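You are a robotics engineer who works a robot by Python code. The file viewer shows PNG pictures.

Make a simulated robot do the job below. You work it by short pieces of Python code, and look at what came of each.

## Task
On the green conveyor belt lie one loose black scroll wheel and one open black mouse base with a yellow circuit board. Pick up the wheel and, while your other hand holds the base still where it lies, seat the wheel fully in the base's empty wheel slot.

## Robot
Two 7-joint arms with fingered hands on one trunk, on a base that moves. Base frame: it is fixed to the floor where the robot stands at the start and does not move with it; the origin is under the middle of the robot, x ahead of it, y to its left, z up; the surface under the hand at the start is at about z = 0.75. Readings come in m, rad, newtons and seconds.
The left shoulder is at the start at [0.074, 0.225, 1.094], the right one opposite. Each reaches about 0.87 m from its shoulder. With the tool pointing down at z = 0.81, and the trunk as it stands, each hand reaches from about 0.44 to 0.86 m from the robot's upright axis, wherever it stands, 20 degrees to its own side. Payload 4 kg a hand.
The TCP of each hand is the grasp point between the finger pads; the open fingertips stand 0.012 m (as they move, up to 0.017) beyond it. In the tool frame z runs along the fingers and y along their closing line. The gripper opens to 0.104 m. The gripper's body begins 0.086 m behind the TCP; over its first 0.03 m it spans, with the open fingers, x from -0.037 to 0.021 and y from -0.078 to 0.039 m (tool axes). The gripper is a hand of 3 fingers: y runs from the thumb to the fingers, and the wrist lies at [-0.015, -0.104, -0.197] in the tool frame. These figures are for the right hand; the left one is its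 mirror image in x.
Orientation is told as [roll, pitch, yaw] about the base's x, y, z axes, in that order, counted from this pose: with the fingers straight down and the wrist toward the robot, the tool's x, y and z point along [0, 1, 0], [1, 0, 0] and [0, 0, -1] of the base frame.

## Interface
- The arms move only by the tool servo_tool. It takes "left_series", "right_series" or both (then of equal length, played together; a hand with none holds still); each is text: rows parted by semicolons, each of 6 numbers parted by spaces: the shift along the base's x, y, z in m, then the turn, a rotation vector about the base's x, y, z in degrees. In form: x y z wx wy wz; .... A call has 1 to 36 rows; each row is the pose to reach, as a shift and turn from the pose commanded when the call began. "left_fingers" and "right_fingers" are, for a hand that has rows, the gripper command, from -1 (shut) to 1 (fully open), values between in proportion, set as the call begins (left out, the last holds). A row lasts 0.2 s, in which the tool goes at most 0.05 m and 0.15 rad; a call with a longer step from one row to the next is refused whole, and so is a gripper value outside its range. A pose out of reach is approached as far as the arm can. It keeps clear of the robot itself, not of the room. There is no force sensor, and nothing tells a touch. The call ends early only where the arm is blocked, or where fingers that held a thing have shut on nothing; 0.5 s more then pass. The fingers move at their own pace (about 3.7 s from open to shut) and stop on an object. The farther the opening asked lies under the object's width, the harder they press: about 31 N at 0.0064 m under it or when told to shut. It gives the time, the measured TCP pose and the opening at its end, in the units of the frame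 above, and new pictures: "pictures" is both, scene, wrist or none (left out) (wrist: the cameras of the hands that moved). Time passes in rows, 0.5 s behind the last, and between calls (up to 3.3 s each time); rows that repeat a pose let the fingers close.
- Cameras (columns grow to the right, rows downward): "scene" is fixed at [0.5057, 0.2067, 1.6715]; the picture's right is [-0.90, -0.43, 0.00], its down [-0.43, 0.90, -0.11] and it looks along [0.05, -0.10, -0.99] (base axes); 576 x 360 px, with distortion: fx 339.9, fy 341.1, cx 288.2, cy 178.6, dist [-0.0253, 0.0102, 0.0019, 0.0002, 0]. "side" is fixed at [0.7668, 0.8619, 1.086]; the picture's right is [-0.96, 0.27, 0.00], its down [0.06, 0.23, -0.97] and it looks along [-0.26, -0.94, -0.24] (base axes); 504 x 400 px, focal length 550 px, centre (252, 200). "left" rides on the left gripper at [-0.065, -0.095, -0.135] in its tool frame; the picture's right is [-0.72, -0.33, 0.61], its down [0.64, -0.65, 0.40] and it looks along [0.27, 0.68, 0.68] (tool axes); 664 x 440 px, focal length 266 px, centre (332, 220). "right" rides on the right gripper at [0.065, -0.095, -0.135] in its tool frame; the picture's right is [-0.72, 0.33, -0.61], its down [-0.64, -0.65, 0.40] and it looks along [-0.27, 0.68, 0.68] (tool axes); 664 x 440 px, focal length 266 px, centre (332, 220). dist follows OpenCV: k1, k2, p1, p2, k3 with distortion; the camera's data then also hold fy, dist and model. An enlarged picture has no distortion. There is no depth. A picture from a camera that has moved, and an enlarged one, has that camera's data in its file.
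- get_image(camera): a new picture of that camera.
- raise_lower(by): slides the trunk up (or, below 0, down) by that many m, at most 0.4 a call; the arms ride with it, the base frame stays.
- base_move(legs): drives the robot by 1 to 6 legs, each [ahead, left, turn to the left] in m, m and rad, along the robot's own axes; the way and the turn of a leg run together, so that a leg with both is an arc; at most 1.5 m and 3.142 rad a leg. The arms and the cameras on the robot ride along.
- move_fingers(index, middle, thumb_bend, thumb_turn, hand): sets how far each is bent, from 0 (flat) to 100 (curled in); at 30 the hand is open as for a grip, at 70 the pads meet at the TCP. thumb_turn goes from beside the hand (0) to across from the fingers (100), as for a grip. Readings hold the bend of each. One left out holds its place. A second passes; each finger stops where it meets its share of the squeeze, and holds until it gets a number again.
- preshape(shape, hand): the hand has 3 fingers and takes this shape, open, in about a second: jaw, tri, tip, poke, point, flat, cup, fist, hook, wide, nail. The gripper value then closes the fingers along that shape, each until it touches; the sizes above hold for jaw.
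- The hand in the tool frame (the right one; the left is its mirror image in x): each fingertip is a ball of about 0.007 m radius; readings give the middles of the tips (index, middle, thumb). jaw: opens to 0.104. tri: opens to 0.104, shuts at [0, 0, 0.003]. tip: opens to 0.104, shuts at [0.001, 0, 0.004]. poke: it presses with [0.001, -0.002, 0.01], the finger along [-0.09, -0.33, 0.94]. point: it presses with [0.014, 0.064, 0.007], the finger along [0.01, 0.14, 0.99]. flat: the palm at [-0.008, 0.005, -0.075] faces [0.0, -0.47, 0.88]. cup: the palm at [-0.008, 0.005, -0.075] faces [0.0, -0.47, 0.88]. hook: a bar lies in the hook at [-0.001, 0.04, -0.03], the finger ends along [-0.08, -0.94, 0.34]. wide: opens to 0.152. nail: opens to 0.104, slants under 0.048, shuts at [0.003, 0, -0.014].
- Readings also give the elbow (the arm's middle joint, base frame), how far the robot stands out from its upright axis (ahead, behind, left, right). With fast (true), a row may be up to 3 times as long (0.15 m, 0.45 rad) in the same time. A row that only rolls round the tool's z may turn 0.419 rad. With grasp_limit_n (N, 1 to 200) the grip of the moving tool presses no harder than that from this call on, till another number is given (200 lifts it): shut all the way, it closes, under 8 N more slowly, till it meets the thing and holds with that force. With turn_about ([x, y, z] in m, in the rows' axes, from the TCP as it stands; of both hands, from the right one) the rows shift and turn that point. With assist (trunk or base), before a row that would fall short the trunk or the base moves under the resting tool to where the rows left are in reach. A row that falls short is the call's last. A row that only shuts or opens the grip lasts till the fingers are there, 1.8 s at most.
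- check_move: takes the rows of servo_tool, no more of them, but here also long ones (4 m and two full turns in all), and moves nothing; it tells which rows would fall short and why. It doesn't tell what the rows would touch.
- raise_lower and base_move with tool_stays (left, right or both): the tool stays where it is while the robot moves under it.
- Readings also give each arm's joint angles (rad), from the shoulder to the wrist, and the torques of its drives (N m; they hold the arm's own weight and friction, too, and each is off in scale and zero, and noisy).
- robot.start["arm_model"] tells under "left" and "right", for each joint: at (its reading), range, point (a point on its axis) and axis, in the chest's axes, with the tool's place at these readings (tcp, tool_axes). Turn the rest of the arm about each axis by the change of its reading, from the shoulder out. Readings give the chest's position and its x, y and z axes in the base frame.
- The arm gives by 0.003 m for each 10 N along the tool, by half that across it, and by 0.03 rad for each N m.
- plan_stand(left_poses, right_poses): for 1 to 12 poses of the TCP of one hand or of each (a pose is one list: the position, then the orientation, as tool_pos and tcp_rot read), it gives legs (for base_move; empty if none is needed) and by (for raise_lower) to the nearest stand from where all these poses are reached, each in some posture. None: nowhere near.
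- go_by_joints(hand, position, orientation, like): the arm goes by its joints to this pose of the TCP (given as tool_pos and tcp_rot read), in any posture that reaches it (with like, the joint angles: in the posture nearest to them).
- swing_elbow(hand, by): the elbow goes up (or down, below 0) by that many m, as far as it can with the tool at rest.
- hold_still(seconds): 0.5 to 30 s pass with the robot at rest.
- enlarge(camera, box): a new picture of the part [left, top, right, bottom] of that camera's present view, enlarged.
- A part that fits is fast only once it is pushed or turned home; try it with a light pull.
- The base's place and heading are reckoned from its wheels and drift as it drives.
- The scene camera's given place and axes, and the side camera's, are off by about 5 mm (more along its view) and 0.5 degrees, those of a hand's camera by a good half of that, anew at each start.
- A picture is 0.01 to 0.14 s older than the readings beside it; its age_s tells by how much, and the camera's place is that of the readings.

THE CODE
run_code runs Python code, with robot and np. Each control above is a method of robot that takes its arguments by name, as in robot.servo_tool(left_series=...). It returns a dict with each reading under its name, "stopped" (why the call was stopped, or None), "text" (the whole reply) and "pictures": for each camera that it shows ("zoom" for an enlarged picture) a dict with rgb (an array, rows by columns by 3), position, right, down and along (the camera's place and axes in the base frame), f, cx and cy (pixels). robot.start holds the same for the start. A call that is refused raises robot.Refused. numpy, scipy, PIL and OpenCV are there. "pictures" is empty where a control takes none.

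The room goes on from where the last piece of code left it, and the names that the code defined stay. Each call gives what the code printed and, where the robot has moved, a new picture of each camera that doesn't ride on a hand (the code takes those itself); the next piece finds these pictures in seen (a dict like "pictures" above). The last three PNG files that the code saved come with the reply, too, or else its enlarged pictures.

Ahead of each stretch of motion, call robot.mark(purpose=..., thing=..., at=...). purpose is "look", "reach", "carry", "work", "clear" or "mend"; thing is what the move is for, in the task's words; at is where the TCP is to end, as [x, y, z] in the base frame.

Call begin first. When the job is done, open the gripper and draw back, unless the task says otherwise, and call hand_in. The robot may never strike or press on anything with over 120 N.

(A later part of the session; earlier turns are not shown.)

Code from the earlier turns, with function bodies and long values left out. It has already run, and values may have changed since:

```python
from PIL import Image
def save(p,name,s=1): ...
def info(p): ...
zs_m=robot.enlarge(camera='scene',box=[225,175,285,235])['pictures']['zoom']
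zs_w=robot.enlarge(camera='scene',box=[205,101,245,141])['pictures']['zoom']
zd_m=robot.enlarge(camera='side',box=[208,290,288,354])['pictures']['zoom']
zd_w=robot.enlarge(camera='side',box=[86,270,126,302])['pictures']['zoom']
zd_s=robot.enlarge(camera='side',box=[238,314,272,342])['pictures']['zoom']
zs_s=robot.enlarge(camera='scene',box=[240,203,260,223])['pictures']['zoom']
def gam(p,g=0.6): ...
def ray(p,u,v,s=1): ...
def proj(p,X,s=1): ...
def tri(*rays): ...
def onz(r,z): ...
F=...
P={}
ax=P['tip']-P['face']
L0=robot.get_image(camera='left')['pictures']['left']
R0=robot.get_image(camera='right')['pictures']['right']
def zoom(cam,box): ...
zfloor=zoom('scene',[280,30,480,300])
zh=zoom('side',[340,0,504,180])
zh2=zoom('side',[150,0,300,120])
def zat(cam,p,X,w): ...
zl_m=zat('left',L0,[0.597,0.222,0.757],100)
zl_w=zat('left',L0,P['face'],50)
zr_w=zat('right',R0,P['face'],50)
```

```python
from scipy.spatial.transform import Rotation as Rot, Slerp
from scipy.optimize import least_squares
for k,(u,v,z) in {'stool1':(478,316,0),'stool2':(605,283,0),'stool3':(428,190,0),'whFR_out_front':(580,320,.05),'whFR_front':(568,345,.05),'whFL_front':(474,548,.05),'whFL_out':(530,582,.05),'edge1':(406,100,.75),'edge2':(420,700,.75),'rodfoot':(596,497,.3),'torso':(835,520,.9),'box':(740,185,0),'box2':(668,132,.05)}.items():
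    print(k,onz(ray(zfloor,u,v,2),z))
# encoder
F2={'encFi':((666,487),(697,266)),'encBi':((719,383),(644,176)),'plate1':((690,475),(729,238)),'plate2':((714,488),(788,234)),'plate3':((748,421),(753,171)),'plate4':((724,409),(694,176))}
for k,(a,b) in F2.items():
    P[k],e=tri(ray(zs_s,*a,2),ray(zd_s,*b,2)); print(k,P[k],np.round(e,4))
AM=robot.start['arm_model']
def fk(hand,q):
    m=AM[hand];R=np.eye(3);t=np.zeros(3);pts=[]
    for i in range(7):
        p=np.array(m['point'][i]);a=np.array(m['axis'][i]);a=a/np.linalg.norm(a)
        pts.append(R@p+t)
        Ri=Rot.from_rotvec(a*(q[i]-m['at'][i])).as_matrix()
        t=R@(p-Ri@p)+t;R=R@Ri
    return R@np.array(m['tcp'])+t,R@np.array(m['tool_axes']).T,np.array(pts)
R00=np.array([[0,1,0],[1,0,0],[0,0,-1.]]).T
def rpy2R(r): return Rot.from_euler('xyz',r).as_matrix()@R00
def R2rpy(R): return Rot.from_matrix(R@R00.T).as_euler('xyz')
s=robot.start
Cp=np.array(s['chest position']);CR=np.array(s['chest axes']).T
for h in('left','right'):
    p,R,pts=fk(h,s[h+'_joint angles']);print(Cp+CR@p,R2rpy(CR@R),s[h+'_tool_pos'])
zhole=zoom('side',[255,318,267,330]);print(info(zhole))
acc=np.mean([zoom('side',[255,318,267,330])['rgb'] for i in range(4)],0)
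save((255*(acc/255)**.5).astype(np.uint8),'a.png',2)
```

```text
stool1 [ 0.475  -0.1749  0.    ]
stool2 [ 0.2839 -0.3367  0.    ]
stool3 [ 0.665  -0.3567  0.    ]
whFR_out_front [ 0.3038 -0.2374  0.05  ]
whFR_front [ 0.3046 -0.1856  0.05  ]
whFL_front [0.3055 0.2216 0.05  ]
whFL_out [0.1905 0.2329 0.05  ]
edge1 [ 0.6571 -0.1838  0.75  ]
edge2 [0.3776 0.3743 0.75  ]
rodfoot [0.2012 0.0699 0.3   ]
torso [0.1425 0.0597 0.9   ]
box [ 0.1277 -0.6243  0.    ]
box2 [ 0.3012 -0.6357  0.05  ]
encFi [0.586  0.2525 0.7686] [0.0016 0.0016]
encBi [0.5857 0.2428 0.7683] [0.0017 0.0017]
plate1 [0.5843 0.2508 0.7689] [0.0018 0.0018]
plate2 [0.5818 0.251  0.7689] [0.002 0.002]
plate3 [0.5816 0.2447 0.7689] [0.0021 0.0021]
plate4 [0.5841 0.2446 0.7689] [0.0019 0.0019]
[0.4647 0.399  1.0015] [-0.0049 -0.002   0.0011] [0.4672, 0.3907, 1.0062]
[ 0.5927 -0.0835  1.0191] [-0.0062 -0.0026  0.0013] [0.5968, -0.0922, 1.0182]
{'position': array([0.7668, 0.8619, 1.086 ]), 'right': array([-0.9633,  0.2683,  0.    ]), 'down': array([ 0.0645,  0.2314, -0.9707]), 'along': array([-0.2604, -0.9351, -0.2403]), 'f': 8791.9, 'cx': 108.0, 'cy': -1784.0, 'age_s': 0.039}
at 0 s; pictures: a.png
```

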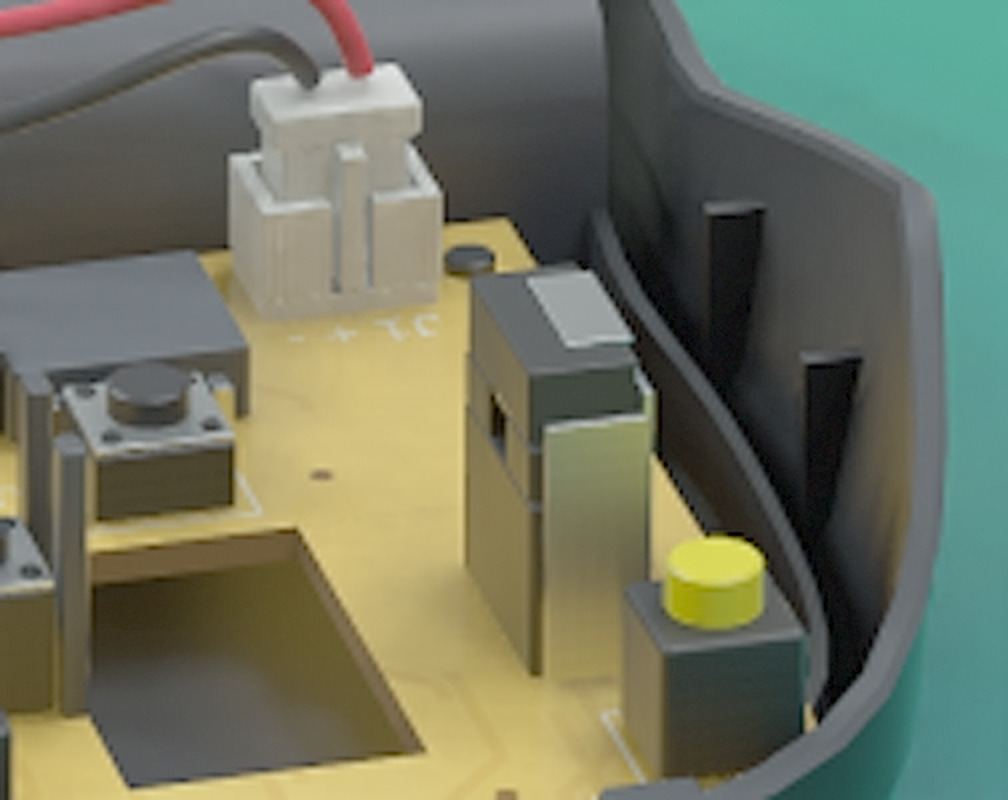

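```python
FL={'btnL':(238,566),'btnR':(432,737),'sw3':(358,523),'sw4':(554,501),'cutFL':(328,633),'cutFR':(397,695),'cutBR':(553,579),'via1':(377,732),'via2':(288,651),'via3':(600,565),'postF':(353,539),'postB':(394,506),'peg':(812,517),'plate1':(470,637),'plate2':(487,656),'plate3':(538,620),'plate4':(519,602)}
OBS=[]
for k,(a,b) in {**F,**F2}.items():
    if k.startswith('enc'): continue
    OBS+=[(k,'scene',zs_s,a),(k,'side',zd_s,b)]
for k,a in FL.items(): OBS.append((k,'left',zl_m,a))
OBS+=[('icFR','scene',zs_s,(751,199)),('icFR','side',zd_s,(445,237)),('icFR','left',zl_m,(634,507)),
      ('icBR','side',zd_s,(400,153)),('icBR','left',zl_m,(703,454)),
      ('lensFL','scene',zs_s,(534,77)),('lensFL','left',zl_m,(500,391)),('lensFL','side',zd_m,(364,418)),
      ('cutBL','scene',zs_s,(570,237)),('cutBL','left',zl_m,(478,517)),
      ('boss','scene',zs_m,(593,180)),('boss','left',zl_m,(855,134)),
      ('rp1','scene',zs_m,(668,155)),('rp1','left',zl_m,(1053,110)),('rp1','side',zd_m,(377,186)),
      ('rp2','scene',zs_m,(681,161)),('rp2','left',zl_m,(1080,127)),('rp2','side',zd_m,(407,183)),
      ('tip','scene',zs_w,(587,377)),('tip','side',zd_w,(628,249)),('tip','left',zl_w,(599,423)),('tip','right',zr_w,(638,277)),
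      ('face','scene',zs_w,(573,367)),('face','side',zd_w,(545,372)),('face','left',zl_w,(585,484)),('face','right',zr_w,(688,322))]
cams=['scene','side','left','right'];names=sorted({o[0] for o in OBS})
def corr(p,c):
    R=Rot.from_rotvec(c[3:6]).as_matrix();q=dict(p);q['position']=p['position']+c[:3]
    for k in('right','down','along'):q[k]=R@p[k]
    return q
X0=np.array([tri(*[ray(o[2],*o[3],2) for o in OBS if o[0]==n])[0] for n in names])
def res(x):
    C=x[:24].reshape(4,6);X=x[24:].reshape(-1,3);r=[]
    for k,c,p,uv in OBS:
        Xk=X[names.index(k)];q=corr(p,C[cams.index(c)])
        r+=list((proj(q,Xk,2)[0]-uv)/2/p['f']*np.linalg.norm(Xk-p['position'])/1e-4)
    for i,sg in enumerate([1,1,.6,.6]): r+=list(C[i,:3]/(.004*sg))+list(C[i,3:]/(.006*sg))
    return np.array(r)
sol=least_squares(res,np.r_[np.zeros(24),X0.ravel()],x_scale=1e-3,loss='soft_l1')
CC=sol.x[:24].reshape(4,6);PB=dict(zip(names,sol.x[24:].reshape(-1,3)))
print(CC,np.std(sol.fun))
for k in names: print(k,PB[k]*1000)
a=PB['tip']-PB['face'];print(np.linalg.norm(a));a/=np.linalg.norm(a);print(a)
Wc=PB['face']-a*.0035
def unit(v): v=np.array(v,float);return v/np.linalg.norm(v)
def graspR(a,psi,beta,sgn=1):
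    h=unit(np.cross([0,0,1],a))*sgn;u=unit(np.array([0,0,1])-a*a[2])
    psi,beta=np.radians([psi,beta]);c=np.cos(psi)*h+np.sin(psi)*u;u2=-np.sin(psi)*h+np.cos(psi)*u
    z=-(np.cos(beta)*u2+np.sin(beta)*a);return np.stack([np.cross(c,z),c,z],1)
for beta in(15,25,35,45):
    Rp=graspR(a,12,beta);Rf=graspR(np.array([-1.,0,0]),4,beta)
    lp=[list(Wc-Rp[:,2]*.011)+list(R2rpy(Rp)),list(np.array([.598,.2475,.765])-Rf[:,2]*.011)+list(R2rpy(Rf))]
    rp=[[.596,.19,.765,.7,0,0]]
    print(beta,np.round(lp,3));print(robot.plan_stand(left_poses=lp,right_poses=rp)['text'])
```

```text
[[ 0.0008 -0.0003 -0.0005  0.0027  0.0005  0.0043]
 [ 0.001  -0.0004  0.0018 -0.002  -0.0001  0.0026]
 [ 0.0003  0.0003  0.0008 -0.0023 -0.0034 -0.0011]
 [-0.0011  0.0001 -0.0008  0.0002  0.0027  0.0002]] 0.7820046976426515
boss [611.2178 186.3814 764.1879]
btnL [614.1939 260.9404 767.9251]
btnR [582.4048 261.3015 767.8542]
cutBL [605.0719 239.354  759.9427]
cutBR [593.1313 239.5708 760.0282]
cutFL [605.2617 258.7068 759.8931]
cutFR [593.4858 259.0175 760.0208]
face [772.0926  56.2405 765.7461]
icBR [592.2805 221.1156 763.2473]
icFR [592.4079 229.5295 763.0773]
lensFL [613.6295 228.4485 763.8012]
peg [580.0968 219.0926 760.5512]
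plate1 [585.8547 252.3456 773.1361]
plate2 [583.2558 252.4762 772.9531]
plate3 [583.0274 246.4546 773.0699]
plate4 [585.7219 246.3295 773.2071]
postB [605.6537 246.3584 771.5081]
postF [605.648  251.7463 771.4231]
rp1 [598.8309 174.0914 763.9317]
rp2 [595.4626 174.0813 763.8094]
sw3 [609.4351 249.1525 766.9123]
sw4 [597.9569 234.3128 764.4915]
tip [766.8404  58.1747 773.8196]
via1 [591.3784 263.2665 760.0313]
via2 [606.3441 263.0595 760.0546]
via3 [590.9872 235.4542 760.0739]
0.009823815248030636
[-0.5346  0.1969  0.8218]
15 [[ 0.781  0.055  0.771 -0.713 -0.119 -1.751]
 [ 0.595  0.248  0.776  0.262 -0.07  -1.571]]
legs: [[0.225, 0.15, 0.0], [0.0, 0.0, -1.047]]
by: 0.0
25 [[ 0.78   0.056  0.772 -0.539 -0.119 -1.751]
 [ 0.593  0.248  0.775  0.436 -0.07  -1.571]]
legs: [[0.3, 0.15, 0.0], [0.0, 0.0, -1.047]]
by: 0.1
35 [[ 0.778  0.056  0.773 -0.364 -0.119 -1.751]
 [ 0.592  0.248  0.774  0.611 -0.07  -1.571]]
legs: [[0.3, 0.15, 0.0], [0.0, 0.0, -1.047]]
by: 0.1
45 [[ 0.776  0.056  0.774 -0.19  -0.119 -1.751]
 [ 0.59   0.248  0.773  0.785 -0.07  -1.571]]
legs: [[0.15, 0.075, 0.0], [0.0, 0.0, -0.524]]
by: 0.0
at 0 s; pictures: scene, side
```

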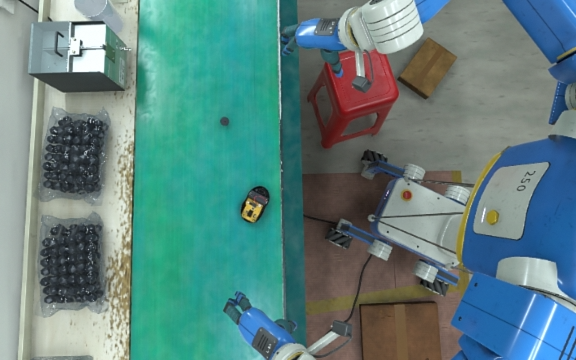

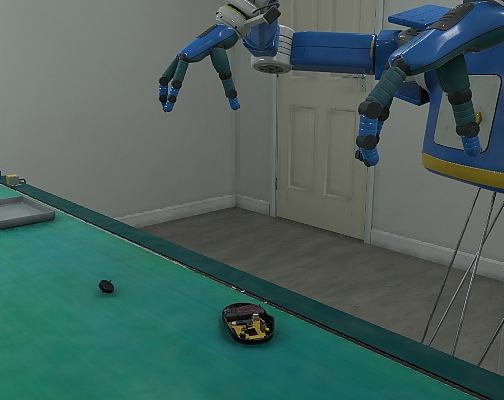

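```python
zf2=zoom('scene',[290,200,500,360]);save(zf2,'a.png',2);print(info(zf2))
zf3=zoom('right',[0,280,330,440]);save(zf3,'b.png',2)
zf4=zoom('left',[480,200,664,440]);save(zf4,'c.png',2)
```

```text
{'position': array([0.5057, 0.2067, 1.6715]), 'right': array([-0.9024, -0.4308,  0.    ]), 'down': array([-0.4284,  0.8974, -0.1059]), 'along': array([ 0.0456, -0.0955, -0.9944]), 'f': 757.0, 'cx': 47.7, 'cy': -47.5, 'age_s': 0.023}
at 0 s; pictures: a.png, b.png, c.png
```

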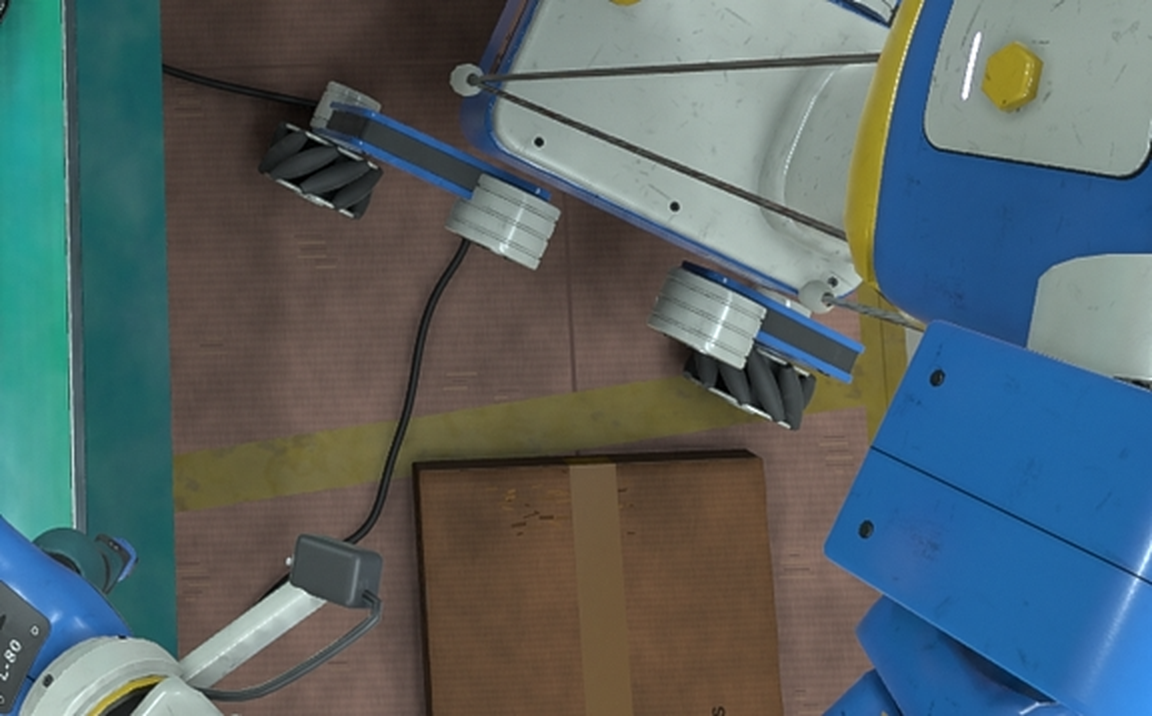

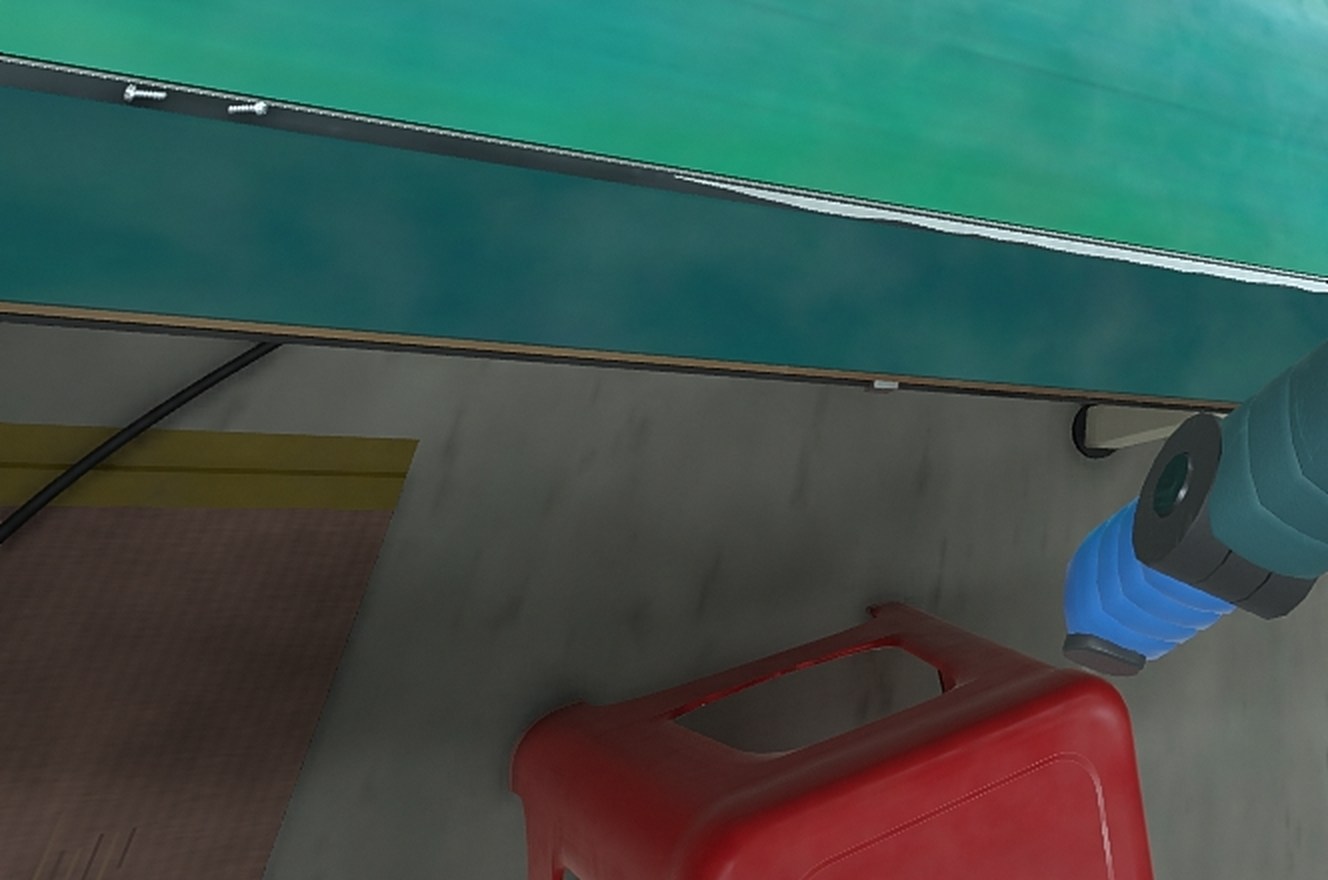

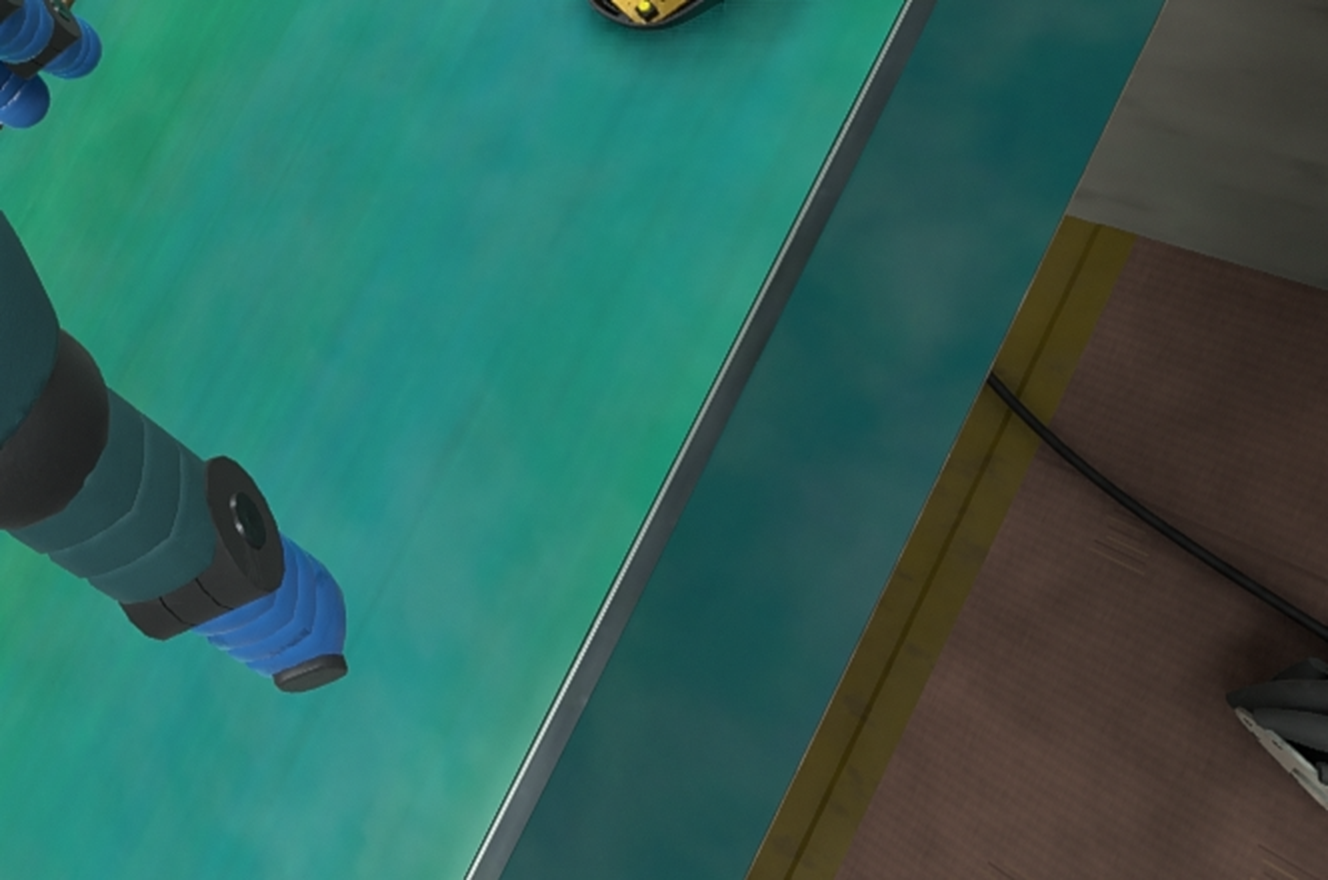

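```python
for k,(u,v,z) in {'c1':(412,462,0),'c2':(750,450,0),'c1t':(419,471,.03),'c2t':(763,458,.03),'c3':(430,716,.03),'rw1':(797,430,.05),'rw2':(685,375,.05),'knee':(852,382,.25),'hip':(535,268,.25),'hip2':(742,368,.25)}.items():
    print(k,onz(ray(zf2,u,v,2),z))
print('stool',onz(ray(zf3,520,740,2),0),onz(ray(zf3,872,608,2),0),'leg',onz(ray(zf3,1095,430,2),0),'seen',onz(ray(zf3,270,345,2),0))
def chest(st):
    X,Y,ph,dz=st;Rz=Rot.from_euler('z',ph).as_matrix()
    return np.array([X,Y,dz])+Rz@np.array([0.005,-0.0107,1.0919]),Rz@CR
def ik(hand,p,R,st,q0,w=0.002):
    cp,cr=chest(st);pc=cr.T@(p-cp);Rc=cr.T@R;lo,hi=np.array(AM[hand]['range']).T;mid=(lo+hi)/2
    def f(q):
        pp,RR,_=fk(hand,q)
        return np.r_[pp-pc,.2*Rot.from_matrix(RR@Rc.T).as_rotvec(),w*(q-q0),w*.7*((q-mid)/(hi-lo)*2)**5]
    so=least_squares(f,np.clip(q0,lo+1e-3,hi-1e-3),bounds=(lo,hi));q=so.x
    return q,np.linalg.norm(so.fun[:6]),np.min(np.minimum(q-lo,hi-q)),cp+fk(hand,q)[2]@cr.T
def follow(hand,st,q,poses,n=8):
    cp,cr=chest(st);p,R,_=fk(hand,q);p=cp+cr@p;R=cr@R;out=[]
    for p1,R1 in poses:
        sl=Slerp([0,1],Rot.from_matrix([R,R1]))
        for t in np.linspace(0,1,n+1)[1:]:
            q,e,m,pts=ik(hand,p+(p1-p)*t,sl(t).as_matrix(),st,q)
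        p,R=p1,R1;out.append((q,e,m,pts))
    return out
for st in[(.22,.10,0,-.05),(.2,.10,-.1,-.05),(.25,.12,-.1,-.05),(.28,.13,0,0)]:
  for beta in(30,42):
    Rp=graspR(a,10,beta);Rf=graspR(np.array([-1.,0,0]),4,beta)
    o=follow('left',st,np.array(s['left_joint angles']),[(Wc-Rp[:,2]*.011,Rp),(np.array([.6,.249,.769])-Rf[:,2]*.011,Rf)])
    print(st,beta)
    for q,e,m,pts in o: print('  L',np.round(q,2),round(e,4),round(m,2),'elbow',np.round(pts[3],3),'wrist',np.round(pts[5],3))
  o=follow('right',st,np.array(s['right_joint angles']),[(np.array([.597,.19,.765]),rpy2R([.7,0,0]))])
  for q,e,m,pts in o: print('  R',np.round(q,2),round(e,4),round(m,2),'elbow',np.round(pts[3],3),'wrist',np.round(pts[5],3))
```

```text
c1 [0.02   0.4403 0.    ]
c2 [-0.3011  0.2733 -0.    ]
c1t [0.0183 0.4413 0.03  ]
c2t [-0.3021  0.2737  0.03  ]
c3 [-0.0922  0.6594  0.03  ]
rw1 [-0.3131  0.2317  0.05  ]
rw2 [-0.1863  0.2306  0.05  ]
knee [-0.2411  0.1677  0.25  ]
hip [0.0615 0.1989 0.25  ]
hip2 [-0.1455  0.1995  0.25  ]
stool [ 0.4855 -0.1578  0.    ] [ 0.6661 -0.341   0.    ] leg [ 0.9062 -0.4551  0.    ] seen [0.6194 0.1701 0.    ]
(0.22, 0.1, 0, -0.05) 30
  L [ 1.19  0.2  -0.71  0.67  1.74 -1.69 -1.05] 0.0001 0.32 elbow [0.614 0.297 0.948] wrist [0.901 0.153 0.933]
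  L [-0.12  0.64 -0.03  2.51  1.14 -1.37 -1.06] 0.0092 0.0 elbow [0.282 0.513 0.782] wrist [0.52  0.372 0.946]
(0.22, 0.1, 0, -0.05) 42
  L [ 1.06  0.31 -0.68  1.06  1.64 -1.55 -0.97] 0.0 0.45 elbow [0.6   0.346 0.916] wrist [0.862 0.163 0.95 ]
  L [-0.29  0.55  0.    2.51  1.12 -1.19 -1.36] 0.0243 0.0 elbow [0.226 0.489 0.774] wrist [0.497 0.384 0.913]
  R [ 1.17  0.69 -1.54  2.37 -2.86  1.24 -0.77] 0.0151 0.0 elbow [ 0.595 -0.247  0.968] wrist [0.504 0.058 0.922]
(0.2, 0.1, -0.1, -0.05) 30
  L [ 1.14  0.31 -0.67  0.71  1.74 -1.7  -1.04] 0.0001 0.31 elbow [0.614 0.298 0.943] wrist [0.901 0.153 0.933]
  L [-0.22  0.98 -0.01  2.51  1.23 -1.03 -0.94] 0.0079 0.0 elbow [0.29  0.582 0.863] wrist [0.519 0.372 0.946]
(0.2, 0.1, -0.1, -0.05) 42
  L [ 1.01  0.42 -0.63  1.08  1.64 -1.56 -0.97] 0.0 0.44 elbow [0.599 0.344 0.913] wrist [0.862 0.163 0.95 ]
  L [-0.39  0.93  0.01  2.51  1.18 -0.82 -1.2 ] 0.0226 0.0 elbow [0.242 0.575 0.859] wrist [0.495 0.384 0.914]
  R [ 1.    0.59 -1.38  2.26 -2.86  1.17 -1.03] 0.0072 0.0 elbow [ 0.523 -0.268  0.913] wrist [0.5   0.052 0.913]
(0.25, 0.12, -0.1, -0.05) 30
  L [ 1.01  0.37 -0.68  1.08  1.74 -1.63 -0.83] 0.0 0.38 elbow [0.648 0.35  0.907] wrist [0.901 0.153 0.933]
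  L [-0.3   0.91  0.01  2.51  1.34 -1.06 -1.07] 0.0417 0.0 elbow [0.315 0.591 0.849] wrist [0.558 0.397 0.93 ]
(0.25, 0.12, -0.1, -0.05) 42
  L [ 0.92  0.44 -0.65  1.34  1.62 -1.51 -0.8 ] 0.0 0.5 elbow [0.634 0.382 0.89 ] wrist [0.862 0.163 0.95 ]
  L [-0.53  0.88  0.01  2.51  1.36 -0.75 -1.46] 0.0536 0.0 elbow [0.247 0.585 0.862] wrist [0.517 0.412 0.886]
  R [ 1.04  0.64 -1.46  2.41 -2.86  1.26 -0.95] 0.0174 0.0 elbow [ 0.574 -0.259  0.926] wrist [0.509 0.056 0.923]
(0.28, 0.13, 0, 0) 30
  L [ 0.99  0.21 -0.75  0.99  1.67 -1.57 -0.9 ] 0.0 0.43 elbow [0.646 0.349 0.937] wrist [0.901 0.153 0.933]
  L [-0.4   0.06 -0.    2.51  0.9  -1.63 -1.53] 0.0278 0.0 elbow [0.249 0.369 0.786] wrist [0.537 0.383 0.93 ]
(0.28, 0.13, 0, 0) 42
  L [ 0.89  0.3  -0.74  1.28  1.54 -1.45 -0.86] 0.0 0.56 elbow [0.631 0.384 0.917] wrist [0.862 0.163 0.95 ]
  L [-0.64 -0.06  0.    2.51  0.96 -1.41 -1.96] 0.0325 0.0 elbow [0.185 0.319 0.816] wrist [0.49  0.386 0.892]
  R [-0.72 -0.23 -0.56  2.39 -2.86  1.1  -3.  ] 0.0248 0.0 elbow [0.18  0.006 0.836] wrist [0.497 0.025 0.884]
at 0 s; pictures: none, as the robot has not moved
```

```python
for q4 in(0.035,.3,.5,.7,.9,1.1,2.3,2.51):
    q=np.array(AM['left']['at']);q[3]=q4;pts=fk('left',q)[2];print(q4,np.linalg.norm(pts[5]-pts[1]))
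def segd(p,a,b):
    p,a,b=map(np.array,(p,a,b));t=np.clip((p-a)@(b-a)/((b-a)@(b-a)),0,1);return np.linalg.norm(p-a-t*(b-a))
def clear(st):
    X,Y,ph=st[:3];R=np.array([[np.cos(ph),-np.sin(ph)],[np.sin(ph),np.cos(ph)]])
    pts=[R@np.array([x,y])+[X,Y] for x in(.31,.28,.25,.22,.19,-.19,-.25,-.315) for y in(-.236,.236)]
    return (min(min(segd(p,(.483,-.16),(.284,-.33)),segd(p,(.483,-.16),(.666,-.345))) for p in pts),min(segd(p,(.02,.44),(-.301,.273)) for p in pts),.505-(.894*X+.448*Y))
beta=43
Rp=graspR(a,10,beta);Rf=graspR(np.array([-1.,0,0]),4,beta)
for st,st2 in[((.23,.11,.13,-.05),(.23,.11,.13,.1)),((.25,.11,.13,0),(.25,.11,.13,.1)),((.25,.115,.12,0),(.1,.045,.05,0)),((.25,.115,.12,0),(.06,.02,.03,0))]:
    print(st,st2,np.round(clear(st),3),np.round(np.min([clear(np.array(st)*t) for t in np.linspace(0,1,20)],0),3))
    o=follow('left',st,np.array(s['left_joint angles']),[(Wc-Rp[:,2]*.011,Rp)])
    o+=follow('left',st2,o[0][0],[(np.array([.6,.249,.769])-Rf[:,2]*.011,Rf)])
    for q,e,m,pts in o: print('  L',np.round(q,2),round(e,4),round(m,2),'elbow',np.round(pts[3],3),'wrist',np.round(pts[5],3))
    for r in([.7,0,0],[.5,0,0],[.7,0,.2]):
        o=follow('right',st2,np.array(s['right_joint angles']),[(np.array([.597,.19,.767]),rpy2R(r))])
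        for q,e,m,pts in o: print('  R',r,np.round(q,2),round(e,4),round(m,2),'elbow',np.round(pts[3],3),'wrist',np.round(pts[5],3))
# rim outline: scene outline vs height seen in the left camera
cs=lambda p,c: corr(p,CC[cams.index(c)])
rimS=[(640,133),(700,158),(735,205),(747,260),(738,320),(706,375),(682,440),(655,495),(600,547),(535,568),(470,553),(420,505),(403,440),(411,362),(445,310),(480,262),(505,205),(545,162),(590,138)]
from PIL import ImageDraw
im=Image.fromarray(gam(zl_m,.6)).resize((1328,880));d=ImageDraw.Draw(im)
for uv in rimS:
    print(uv,np.round(onz(ray(cs(zs_m,'scene'),*uv,2),.767)*1000,1))
    for z,c in((.76,'blue'),(.765,'lime'),(.77,'red'),(.775,'white')):
        u,v=proj(cs(zl_m,'left'),onz(ray(cs(zs_m,'scene'),*uv,2),z),2)[0];d.ellipse([u-3,v-3,u+3,v+3],fill=c)
im.save('a.png')
```

```text
0.035 0.6409644763510313
0.3 0.6417833021950603
0.5 0.6349448676153392
0.7 0.6217622738862406
0.9 0.6023672371321492
1.1 0.5769535461580496
2.3 0.31614216855914024
2.51 0.25574050859750586
(0.23, 0.11, 0.13, -0.05) (0.23, 0.11, 0.13, 0.1) [0.065 0.06  0.25 ] [0.022 0.031 0.25 ]
  L [ 1.16  0.13 -0.74  0.9   1.63 -1.53 -1.04] 0.0 0.47 elbow [0.589 0.338 0.931] wrist [0.859 0.164 0.951]
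  L [-0.09  0.91 -0.73  2.24  0.69 -0.48 -1.1 ] 0.0 0.28 elbow [0.236 0.579 0.979] wrist [0.469 0.365 0.924]
  R [0.7, 0, 0] [-0.61 -0.27 -0.39  2.09 -2.86  0.85 -3.  ] 0.0106 0.0 elbow [ 0.179 -0.019  0.919] wrist [0.494 0.04  0.899]
  R [0.5, 0, 0] [ 1.96 -0.24 -2.57  2.12 -2.86  1.19  0.7 ] 0.0059 0.0 elbow [0.578 0.129 1.24 ] wrist [0.488 0.089 0.934]
  R [0.7, 0, 0.2] [-0.26  0.24 -0.6   2.09 -2.86  0.86 -2.46] 0.0 0.0 elbow [ 0.276 -0.172  0.881] wrist [0.522 0.033 0.908]
(0.25, 0.11, 0.13, 0) (0.25, 0.11, 0.13, 0.1) [0.062 0.069 0.232] [0.016 0.031 0.232]
  L [ 1.05  0.13 -0.76  0.96  1.57 -1.48 -1.05] 0.0 0.52 elbow [0.593 0.345 0.948] wrist [0.859 0.164 0.951]
  L [-0.16  0.92 -0.72  2.27  0.66 -0.48 -1.11] 0.0 0.24 elbow [0.236 0.578 0.982] wrist [0.469 0.365 0.924]
  R [0.7, 0, 0] [-0.67 -0.24 -0.43  2.12 -2.86  0.82 -3.  ] 0.0109 0.0 elbow [ 0.181 -0.025  0.927] wrist [0.495 0.04  0.899]
  R [0.5, 0, 0] [ 1.97 -0.29 -2.57  2.15 -2.86  1.24  0.76] 0.0009 0.0 elbow [0.586 0.141 1.235] wrist [0.492 0.083 0.933]
  R [0.7, 0, 0.2] [-0.38  0.14 -0.56  2.12 -2.86  0.87 -2.61] 0.0001 0.0 elbow [ 0.255 -0.145  0.886] wrist [0.522 0.033 0.908]
(0.25, 0.115, 0.12, 0) (0.1, 0.045, 0.05, 0) [0.065 0.063 0.23 ] [0.018 0.03  0.23 ]
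  L [ 1.04  0.13 -0.76  0.97  1.56 -1.48 -1.05] 0.0 0.53 elbow [0.595 0.348 0.947] wrist [0.859 0.164 0.951]
  L [ 0.07  0.99 -0.36  2.13  1.25 -0.71 -1.31] 0.0 0.38 elbow [0.196 0.534 0.909] wrist [0.469 0.365 0.924]
  R [0.7, 0, 0] [ 0.96  0.56 -1.33  1.91 -2.86  0.98 -1.08] 0.0061 0.0 elbow [ 0.469 -0.266  0.949] wrist [0.499 0.052 0.914]
  R [0.5, 0, 0] [ 1.13  0.51 -1.43  1.89 -2.76  1.14 -1.08] 0.0 0.1 elbow [ 0.495 -0.235  0.987] wrist [0.493 0.082 0.933]
  R [0.7, 0, 0.2] [ 0.81  0.56 -1.16  1.86 -2.71  0.82 -1.5 ] 0.0 0.15 elbow [ 0.442 -0.278  0.915] wrist [0.522 0.033 0.908]
(0.25, 0.115, 0.12, 0) (0.06, 0.02, 0.03, 0) [0.065 0.063 0.23 ] [0.018 0.03  0.23 ]
  L [ 1.04  0.13 -0.76  0.97  1.56 -1.48 -1.05] 0.0 0.53 elbow [0.595 0.348 0.947] wrist [0.859 0.164 0.951]
  L [ 0.12  0.96 -0.3   1.99  1.39 -0.76 -1.46] 0.0 0.52 elbow [0.179 0.502 0.906] wrist [0.469 0.365 0.924]
  R [0.7, 0, 0] [ 0.97  0.44 -1.28  1.72 -2.84  0.91 -1.17] 0.0 0.02 elbow [ 0.427 -0.262  0.939] wrist [0.493 0.051 0.908]
  R [0.5, 0, 0] [ 1.18  0.41 -1.42  1.69 -2.69  1.05 -1.15] 0.0 0.18 elbow [ 0.458 -0.232  0.993] wrist [0.493 0.082 0.933]
  R [0.7, 0, 0.2] [ 0.92  0.46 -1.18  1.66 -2.62  0.75 -1.55] 0.0 0.24 elbow [ 0.419 -0.27   0.93 ] wrist [0.522 0.033 0.908]
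(640, 133) [606.1 172.6 767. ]
(700, 158) [591.6 171.8 767. ]
(735, 205) [580.  177.8 767. ]
(747, 260) [572.2 187.7 767. ]
(738, 320) [568.2 200.5 767. ]
(706, 375) [569.2 214.4 767. ]
(682, 440) [567.7 229.6 767. ]
(655, 495) [567.7 243.  767. ]
(600, 547) [573.6 258.5 767. ]
(535, 568) [584.5 268.9 767. ]
(470, 553) [598.8 272.1 767. ]
(420, 505) [613.4 267.5 767. ]
(403, 440) [623.2 256.4 767. ]
(411, 362) [629.3 240.3 767. ]
(445, 310) [627.7 226.7 767. ]
(480, 262) [625.4 213.8 767. ]
(505, 205) [626.1 200.1 767. ]
(545, 162) [622.3 187.6 767. ]
(590, 138) [615.7 178.5 767. ]
at 0 s; pictures: a.png
```

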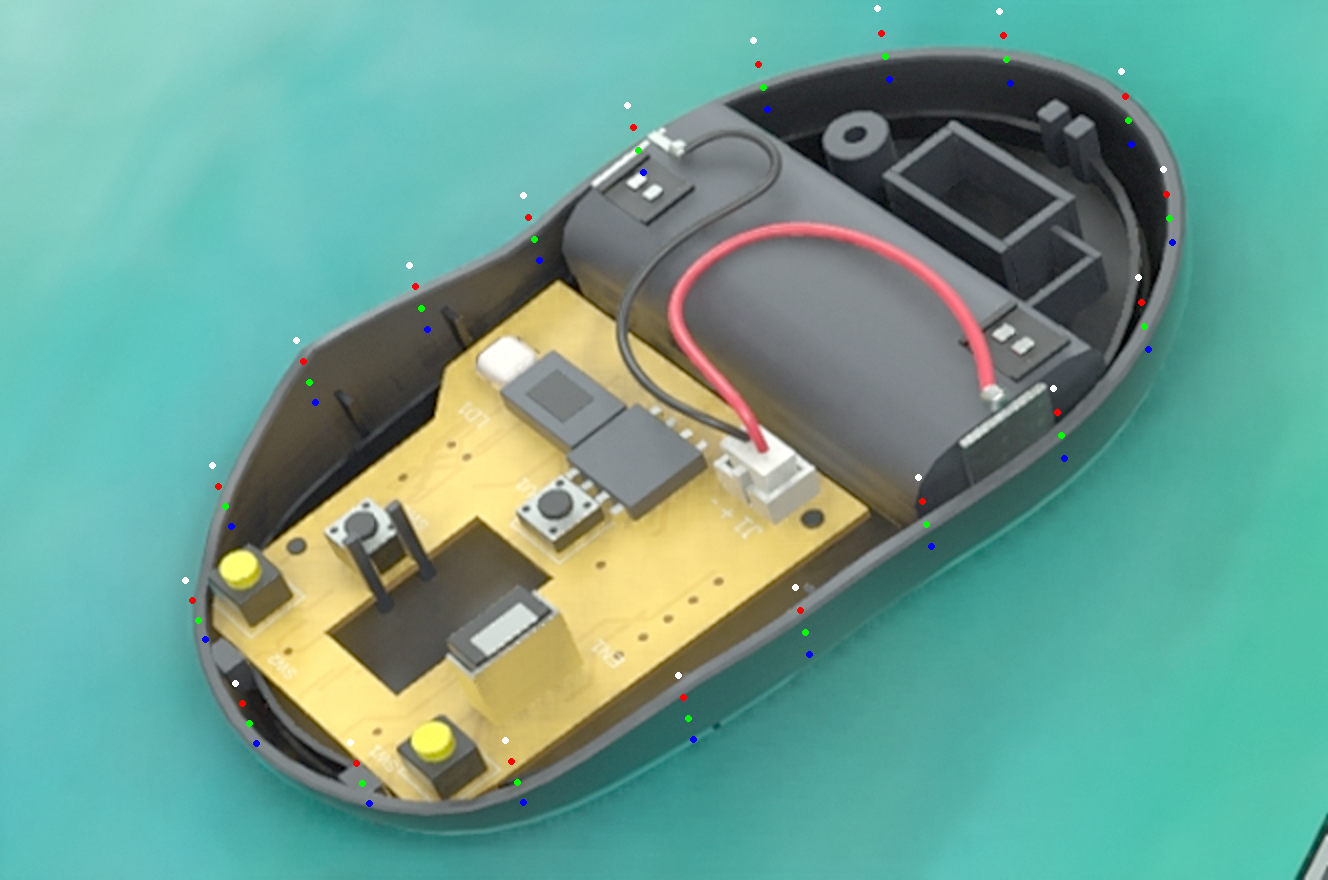

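```python
from scipy.spatial import ConvexHull
from scipy import ndimage as ndi
def circ(c,a,r,n=72):
    e1=unit(np.cross(a,[0.1,0.9,0.3]));e2=np.cross(a,e1);t=np.linspace(0,2*np.pi,n,endpoint=False)
    return c+r*(np.outer(np.cos(t),e1)+np.outer(np.sin(t),e2))
def discpts(c,a,r,h,ch): return np.vstack([circ(c+a*h,a,r-ch),circ(c+a*(h-ch),a,r),circ(c-a*(h-ch),a,r),circ(c-a*h,a,r-ch)])
def hulld(uv,pts):
    H=ConvexHull(uv).equations;return (pts@H[:,:2].T+H[:,2]).max(1)
def edgepts(p,uv,rng,n=90):
    H=ConvexHull(uv);V=uv[H.vertices];V=np.vstack([V,V[:1]]);L=np.r_[0,np.cumsum(np.linalg.norm(np.diff(V,axis=0),axis=1))]
    t=np.linspace(0,L[-1],n,endpoint=False);Q=np.stack([np.interp(t,L,V[:,i]) for i in(0,1)],1)
    T=np.roll(Q,-1,0)-np.roll(Q,1,0);N=np.stack([T[:,1],-T[:,0]],1);N/=np.linalg.norm(N,axis=1)[:,None]
    g=ndi.gaussian_filter(p['rgb'].astype(float),(1,1,0));ss=np.arange(-rng,rng+.01,.2);out=[]
    for q,nn in zip(Q,N):
        xy=q+np.outer(ss,nn);pr=np.stack([ndi.map_coordinates(g[...,c],[xy[:,1],xy[:,0]],order=1) for c in range(3)],1)
        gr=np.linalg.norm(ndi.gaussian_filter1d(pr,3,axis=0,order=1,mode='nearest'),axis=1);out.append(xy[np.argmax(gr)])
    return np.array(out)
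views=[cs(zs_w,'scene'),cs(zd_w,'side'),cs(zl_w,'left'),cs(zr_w,'right')]
tips=[(587,377),(628,249),(599,423),(638,277)]
x=np.r_[Wc,a[:2]/a[2],.0125,.0035,.0005,.0133,np.zeros(8)]
for it in range(3):
    aa=unit([x[3],x[4],1]);E=[edgepts(p,proj(p,discpts(x[:3],aa,*x[5:8]))+x[9+2*i:11+2*i],[6,4,3][it]) for i,p in enumerate(views)]
    def f(x):
        aa=unit([x[3],x[4],1]);r=[]
        for i,p in enumerate(views):
            o=x[9+2*i:11+2*i]
            r+=list(hulld(proj(p,discpts(x[:3],aa,*x[5:8]))+o,E[i]))+list(2*((proj(p,x[:3]+aa*x[8],2)[0]-tips[i])/2+o))+list(o*.5)
        return np.array(r)
    so=least_squares(f,x,x_scale=np.r_[[1e-4]*3,.01,.01,[1e-4]*4,[1]*8],loss='cauchy',f_scale=.7);x=so.x
Wc=x[:3];a=unit([x[3],x[4],1]);WR,WH,WCH,WT=x[5:9];print(Wc,a,x[5:9]*1000,x[9:],np.median(abs(so.fun)))
WS=.0115
def drawwheel(d,p,c,a,s=2,col='red'):
    for off,r in((WH-WCH,WR),(-WH+WCH,WR),(WT,.0009),(WH+.0018,.0017),(-WS,.0014)):
        uv=proj(p,circ(c+a*off,a,r,48 if r>.01 else 14),s)
        for u,v in uv:d.ellipse([u-1,v-1,u+1,v+1],fill=col)
im=Image.fromarray(gam(zd_w)).resize((1008,800),Image.LANCZOS);drawwheel(ImageDraw.Draw(im),views[1],Wc,a);im.save('a.png')
print('belt',discpts(Wc,a,WR,WH,WCH)[:,2].min(),circ(Wc-a*WS,a,.0014)[:,2].min())
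def simlegs(legs,st=(-.0023,.001,0)):
    X,Y,ph=st;out=[]
    for l in legs:
        for i in range(30):
            ph+=l[2]/60;X+=(l[0]*np.cos(ph)-l[1]*np.sin(ph))/30;Y+=(l[0]*np.sin(ph)+l[1]*np.cos(ph))/30;ph+=l[2]/60;out.append((X,Y,ph))
    return np.array(out)
for legs in([[.26,.095,.13]],[[.27,.09,.2]],[[.12,.075,.18],[.14,.01,-.06]],[[.10,.065,.2],[.16,.015,-.08]]):
    o=simlegs(legs);print(legs,o[-1],np.min([clear(t) for t in o],0))
```

```text
[0.7738 0.0557 0.7632] [-0.5451  0.1796  0.8189] [11.9028  3.6238  0.6587 13.3452] [ 0.4056 -0.1156 -2.3899  2.5912  0.0072 -0.0139  0.5064  0.3223] 0.21691734465704826
belt 0.753800229838821 0.7529995108974882
[[0.26, 0.095, 0.13]] [0.2508 0.1126 0.13  ] [0.0136 0.0312 0.2303]
[[0.27, 0.09, 0.2]] [0.2569 0.1173 0.2   ] [0.0184 0.0336 0.2227]
[[0.12, 0.075, 0.18], [0.14, 0.01, -0.06]] [0.2472 0.1172 0.12  ] [0.0563 0.0306 0.2315]
[[0.1, 0.065, 0.2], [0.16, 0.015, -0.08]] [0.2461 0.1158 0.12  ] [0.0569 0.0347 0.2331]
at 0 s; pictures: a.png
```

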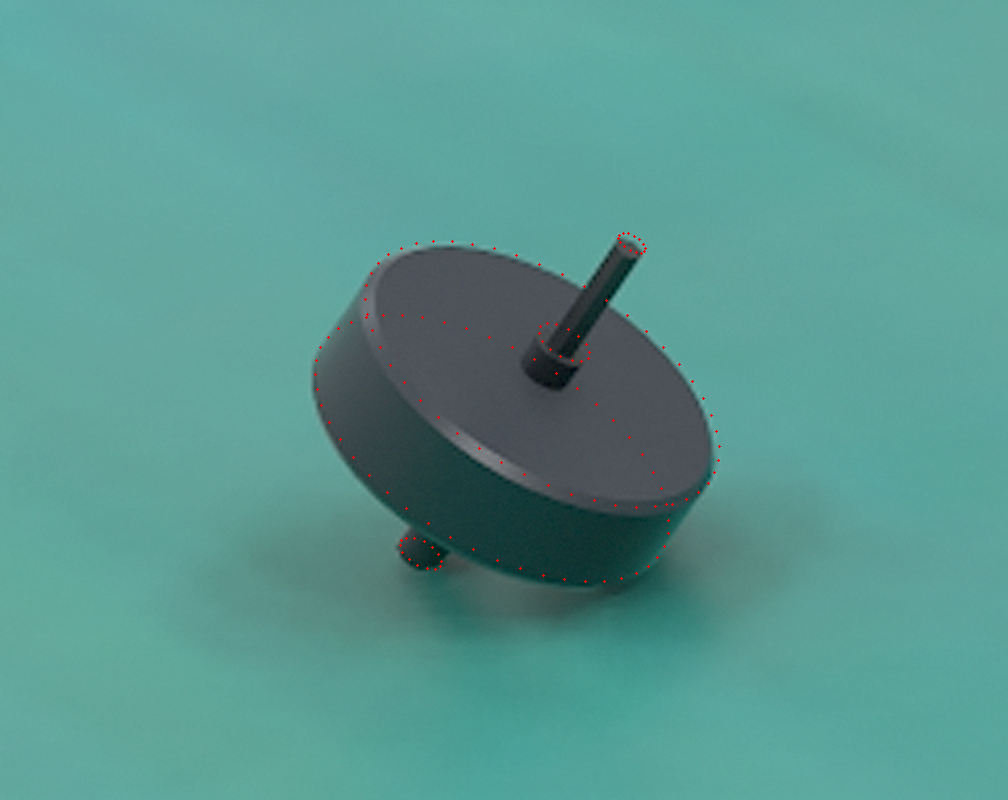

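```python
robot.mark(purpose='reach',thing='scroll wheel',at=[0.777,0.055,0.772])
r=robot.base_move(legs=[[.10,.065,.2],[.165,.015,-.08]]);print(r['text'])
r=robot.preshape(shape='tip',hand='left');print(r['text'])
```

```text
clock: 2.9
left_tool_pos: [0.6749, 0.5642, 1.0047]
left_tcp_rot: [0.003, 0.001, 0.12]
left_grip_width: 0.1033
left_shape: jaw
left_bend: [30.0, 30.0, 30.0, 97.0]
left_fingertips: [[-0.0067, 0.0577, 0.0031], [0.0114, 0.0584, 0.0036], [0.0005, -0.0583, 0.0023]]
left_joint angles: [0.195, 1.203, 0.419, 2.169, 1.229, -1.707, 0.464]
left_joint torques: [8.54, 13.61, 5.83, 1.17, -0.32, 0.75, -0.09]
left_elbow: [0.3336, 0.6564, 0.9995]
right_tool_pos: [0.8607, 0.1002, 1.0203]
right_tcp_rot: [0.001, -0.001, 0.117]
right_grip_width: 0.1037
right_shape: jaw
right_bend: [30.0, 30.0, 30.0, 97.0]
right_fingertips: [[0.0053, 0.0586, 0.0033], [-0.0108, 0.0588, 0.0039], [0.0002, -0.0584, 0.0024]]
right_joint angles: [1.379, 0.916, -0.906, 1.892, -2.066, 1.625, -1.979]
right_joint torques: [16.71, 6.46, 8.96, -1.42, -0.81, -0.14, 0.34]
right_elbow: [0.6639, -0.2245, 1.1272]
trunk travel left (down, up): [-0.508, 0.432]
robot x, y, heading: [0.2586, 0.118, 0.116]
stands out: [0.672, 0.337, 0.603, 0.458]
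chest position: [0.2664, 0.1211, 1.0935]
chest axes: [[0.9931, 0.1169, -0.0077], [-0.1169, 0.9931, -0.0011], [0.0075, 0.0019, 1.0]]
clock: 3.8
left_tool_pos: [0.6775, 0.5652, 1.0051]
left_tcp_rot: [0.003, 0.001, 0.12]
left_grip_width: 0.0977
left_shape: tip
left_bend: [31.0, 92.0, 30.0, 97.0]
left_fingertips: [[-0.0004, 0.0579, 0.0022], [0.0102, -0.0035, -0.0457], [0.0005, -0.0583, 0.0023]]
left_joint angles: [0.195, 1.203, 0.417, 2.169, 1.227, -1.707, 0.466]
left_joint torques: [8.59, 14.11, 6.05, 0.95, -0.27, 0.69, -0.12]
left_elbow: [0.3336, 0.6564, 0.9995]
right_tool_pos: [0.8611, 0.1013, 1.018]
right_tcp_rot: [0.001, 0.001, 0.117]
right_grip_width: 0.1037
right_shape: jaw
right_bend: [30.0, 30.0, 30.0, 97.0]
right_fingertips: [[0.0053, 0.0586, 0.0033], [-0.0108, 0.0588, 0.0039], [0.0002, -0.0584, 0.0024]]
right_joint angles: [1.379, 0.916, -0.906, 1.892, -2.068, 1.625, -1.979]
right_joint torques: [17.26, 6.5, 8.61, -1.44, -0.72, -0.12, 0.25]
right_elbow: [0.6684, -0.224, 1.1239]
trunk travel left (down, up): [-0.508, 0.432]
robot x, y, heading: [0.2586, 0.1179, 0.116]
stands out: [0.673, 0.337, 0.603, 0.458]
chest position: [0.2661, 0.1217, 1.0934]
chest axes: [[0.9931, 0.1169, -0.0085], [-0.1169, 0.9931, -0.0011], [0.0084, 0.0021, 1.0]]
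at 4 s; pictures: scene, side
```

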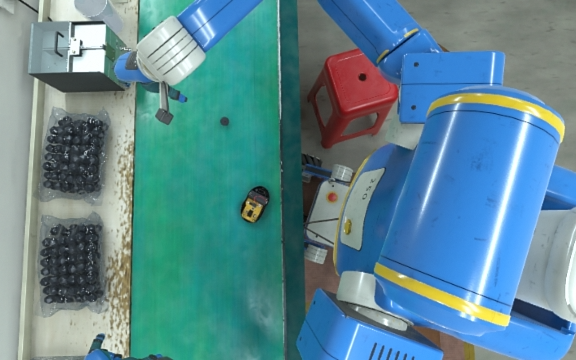

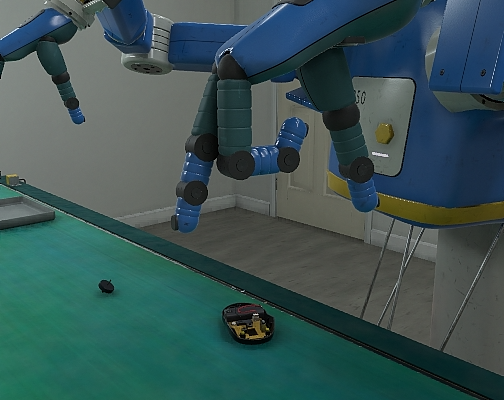

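```python
def pose(r,h): return np.array(r[h+'_tool_pos']),rpy2R(r[h+'_tcp_rot'])
def ease(n): t=np.arange(1,n+1)/n;return t*t*(3-2*t)
def ser(rows): return '; '.join(' '.join('%.5f'%v for v in row) for row in rows)
def line(dp,dw=(0,0,0),n=6,bow=(0,0,0)):
    return [np.r_[np.array(dp)*t+np.array(bow)*4*t*(1-t),np.array(dw)*t] for t in ease(n)]
def delta(r,h,p,R):
    p0,R0_=pose(r,h);return p-p0,np.degrees(Rot.from_matrix(R@R0_.T).as_rotvec())
def brief(r,hs=('left','right')):
    print('t',r['clock'],'stopped',r['stopped'],'chest',r['chest position'])
    for h in hs: print(h,r[h+'_tool_pos'],r[h+'_tcp_rot'],'w',r[h+'_grip_width'],r[h+'_bend'],r[h+'_fingertips'],'\n  q',r[h+'_joint angles'],'tq',r[h+'_joint torques'],'elbow',r[h+'_elbow'])
beta=42
Rp=graspR(a,6,beta)
pre=Wc-Rp[:,2]*.050
dp,dw=delta(r,'left',pre,Rp);print(dp,dw)
Ls=ser(line(dp,dw,22,(0,0,.05)));Rs=ser(line([-.09,-.13,0],[12,0,0],14)+[np.r_[-.09,-.13,0,12,0,0]]*8)
c=robot.check_move(left_series=Ls,right_series=Rs);print(c['text'])
```

```text
[ 0.108  -0.5092 -0.1933] [ -13.4315    8.9035 -109.9793]
every row is in reach
left fingertips at the last pose, as now bent (base frame): [[0.769, -0.001, 0.813], [0.804, 0.057, 0.855], [0.796, 0.113, 0.806]]
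right fingertips at the last pose, as now bent (base frame): [[0.826, -0.017, 1.019], [0.829, -0.034, 1.014], [0.711, -0.037, 1.016]]
at 6 s; pictures: scene, side
```

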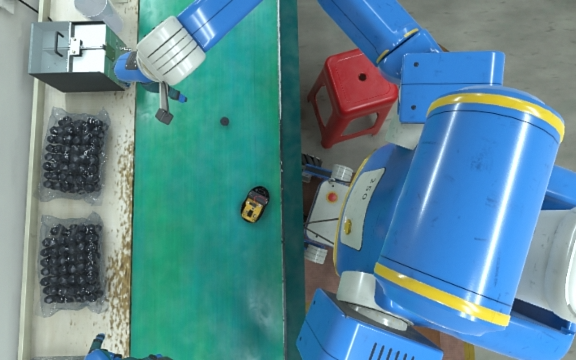

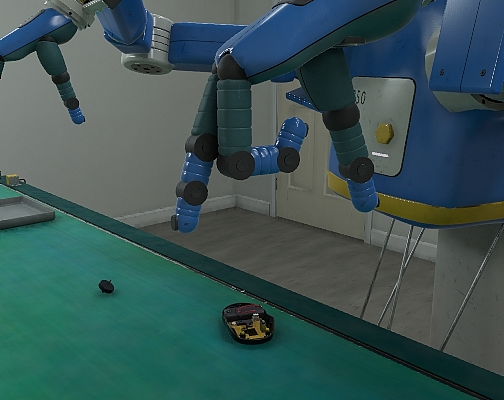

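```python
r=robot.servo_tool(left_series=Ls,right_series=Rs,left_fingers=-0.36,pictures='wrist');brief(r)
L1=r['pictures']['left'];R1=r['pictures']['right']
save(L1,'a.png',1.5)
SD=robot.start['pictures']['side'];SC=robot.start['pictures']['scene']
z1d=zat('side',SD,Wc+[0.005,0,.03],80);save(gam(z1d,.7),'b.png',2)
z1l=zat('left',L1,Wc+[0.005,0,.02],130);save(gam(z1l,.7),'c.png',2)
```

```text
t 13.6 stopped None chest [0.2678, 0.1184, 1.0933]
left [0.7838, 0.0546, 0.8125] [-0.233, -0.058, -1.804] w 0.0335 [57.0, 93.0, 57.0, 100.0] [[-0.0008, 0.0228, 0.0035], [0.0092, -0.0041, -0.047], [0.0003, -0.0253, 0.0033]] 
  q [1.087, 0.124, -0.721, 1.038, 1.529, -1.559, -0.948] tq [20.01, 0.9, 5.09, 5.23, 0.38, 0.27, -0.1] elbow [0.6065, 0.3489, 0.9639]
right [0.7701, -0.0316, 1.0194] [0.208, -0.025, 0.118] w 0.1037 [30.0, 30.0, 30.0, 97.0] [[0.0053, 0.0586, 0.0033], [-0.0108, 0.0588, 0.0039], [0.0002, -0.0584, 0.0024]] 
  q [0.946, 1.553, -0.546, 2.335, -1.77, 1.258, -1.969] tq [9.82, 8.64, 8.06, -2.55, -0.68, -0.25, 0.35] elbow [0.512, -0.3756, 1.144]
at 14 s; pictures: scene, side, a.png, b.png, c.png
```

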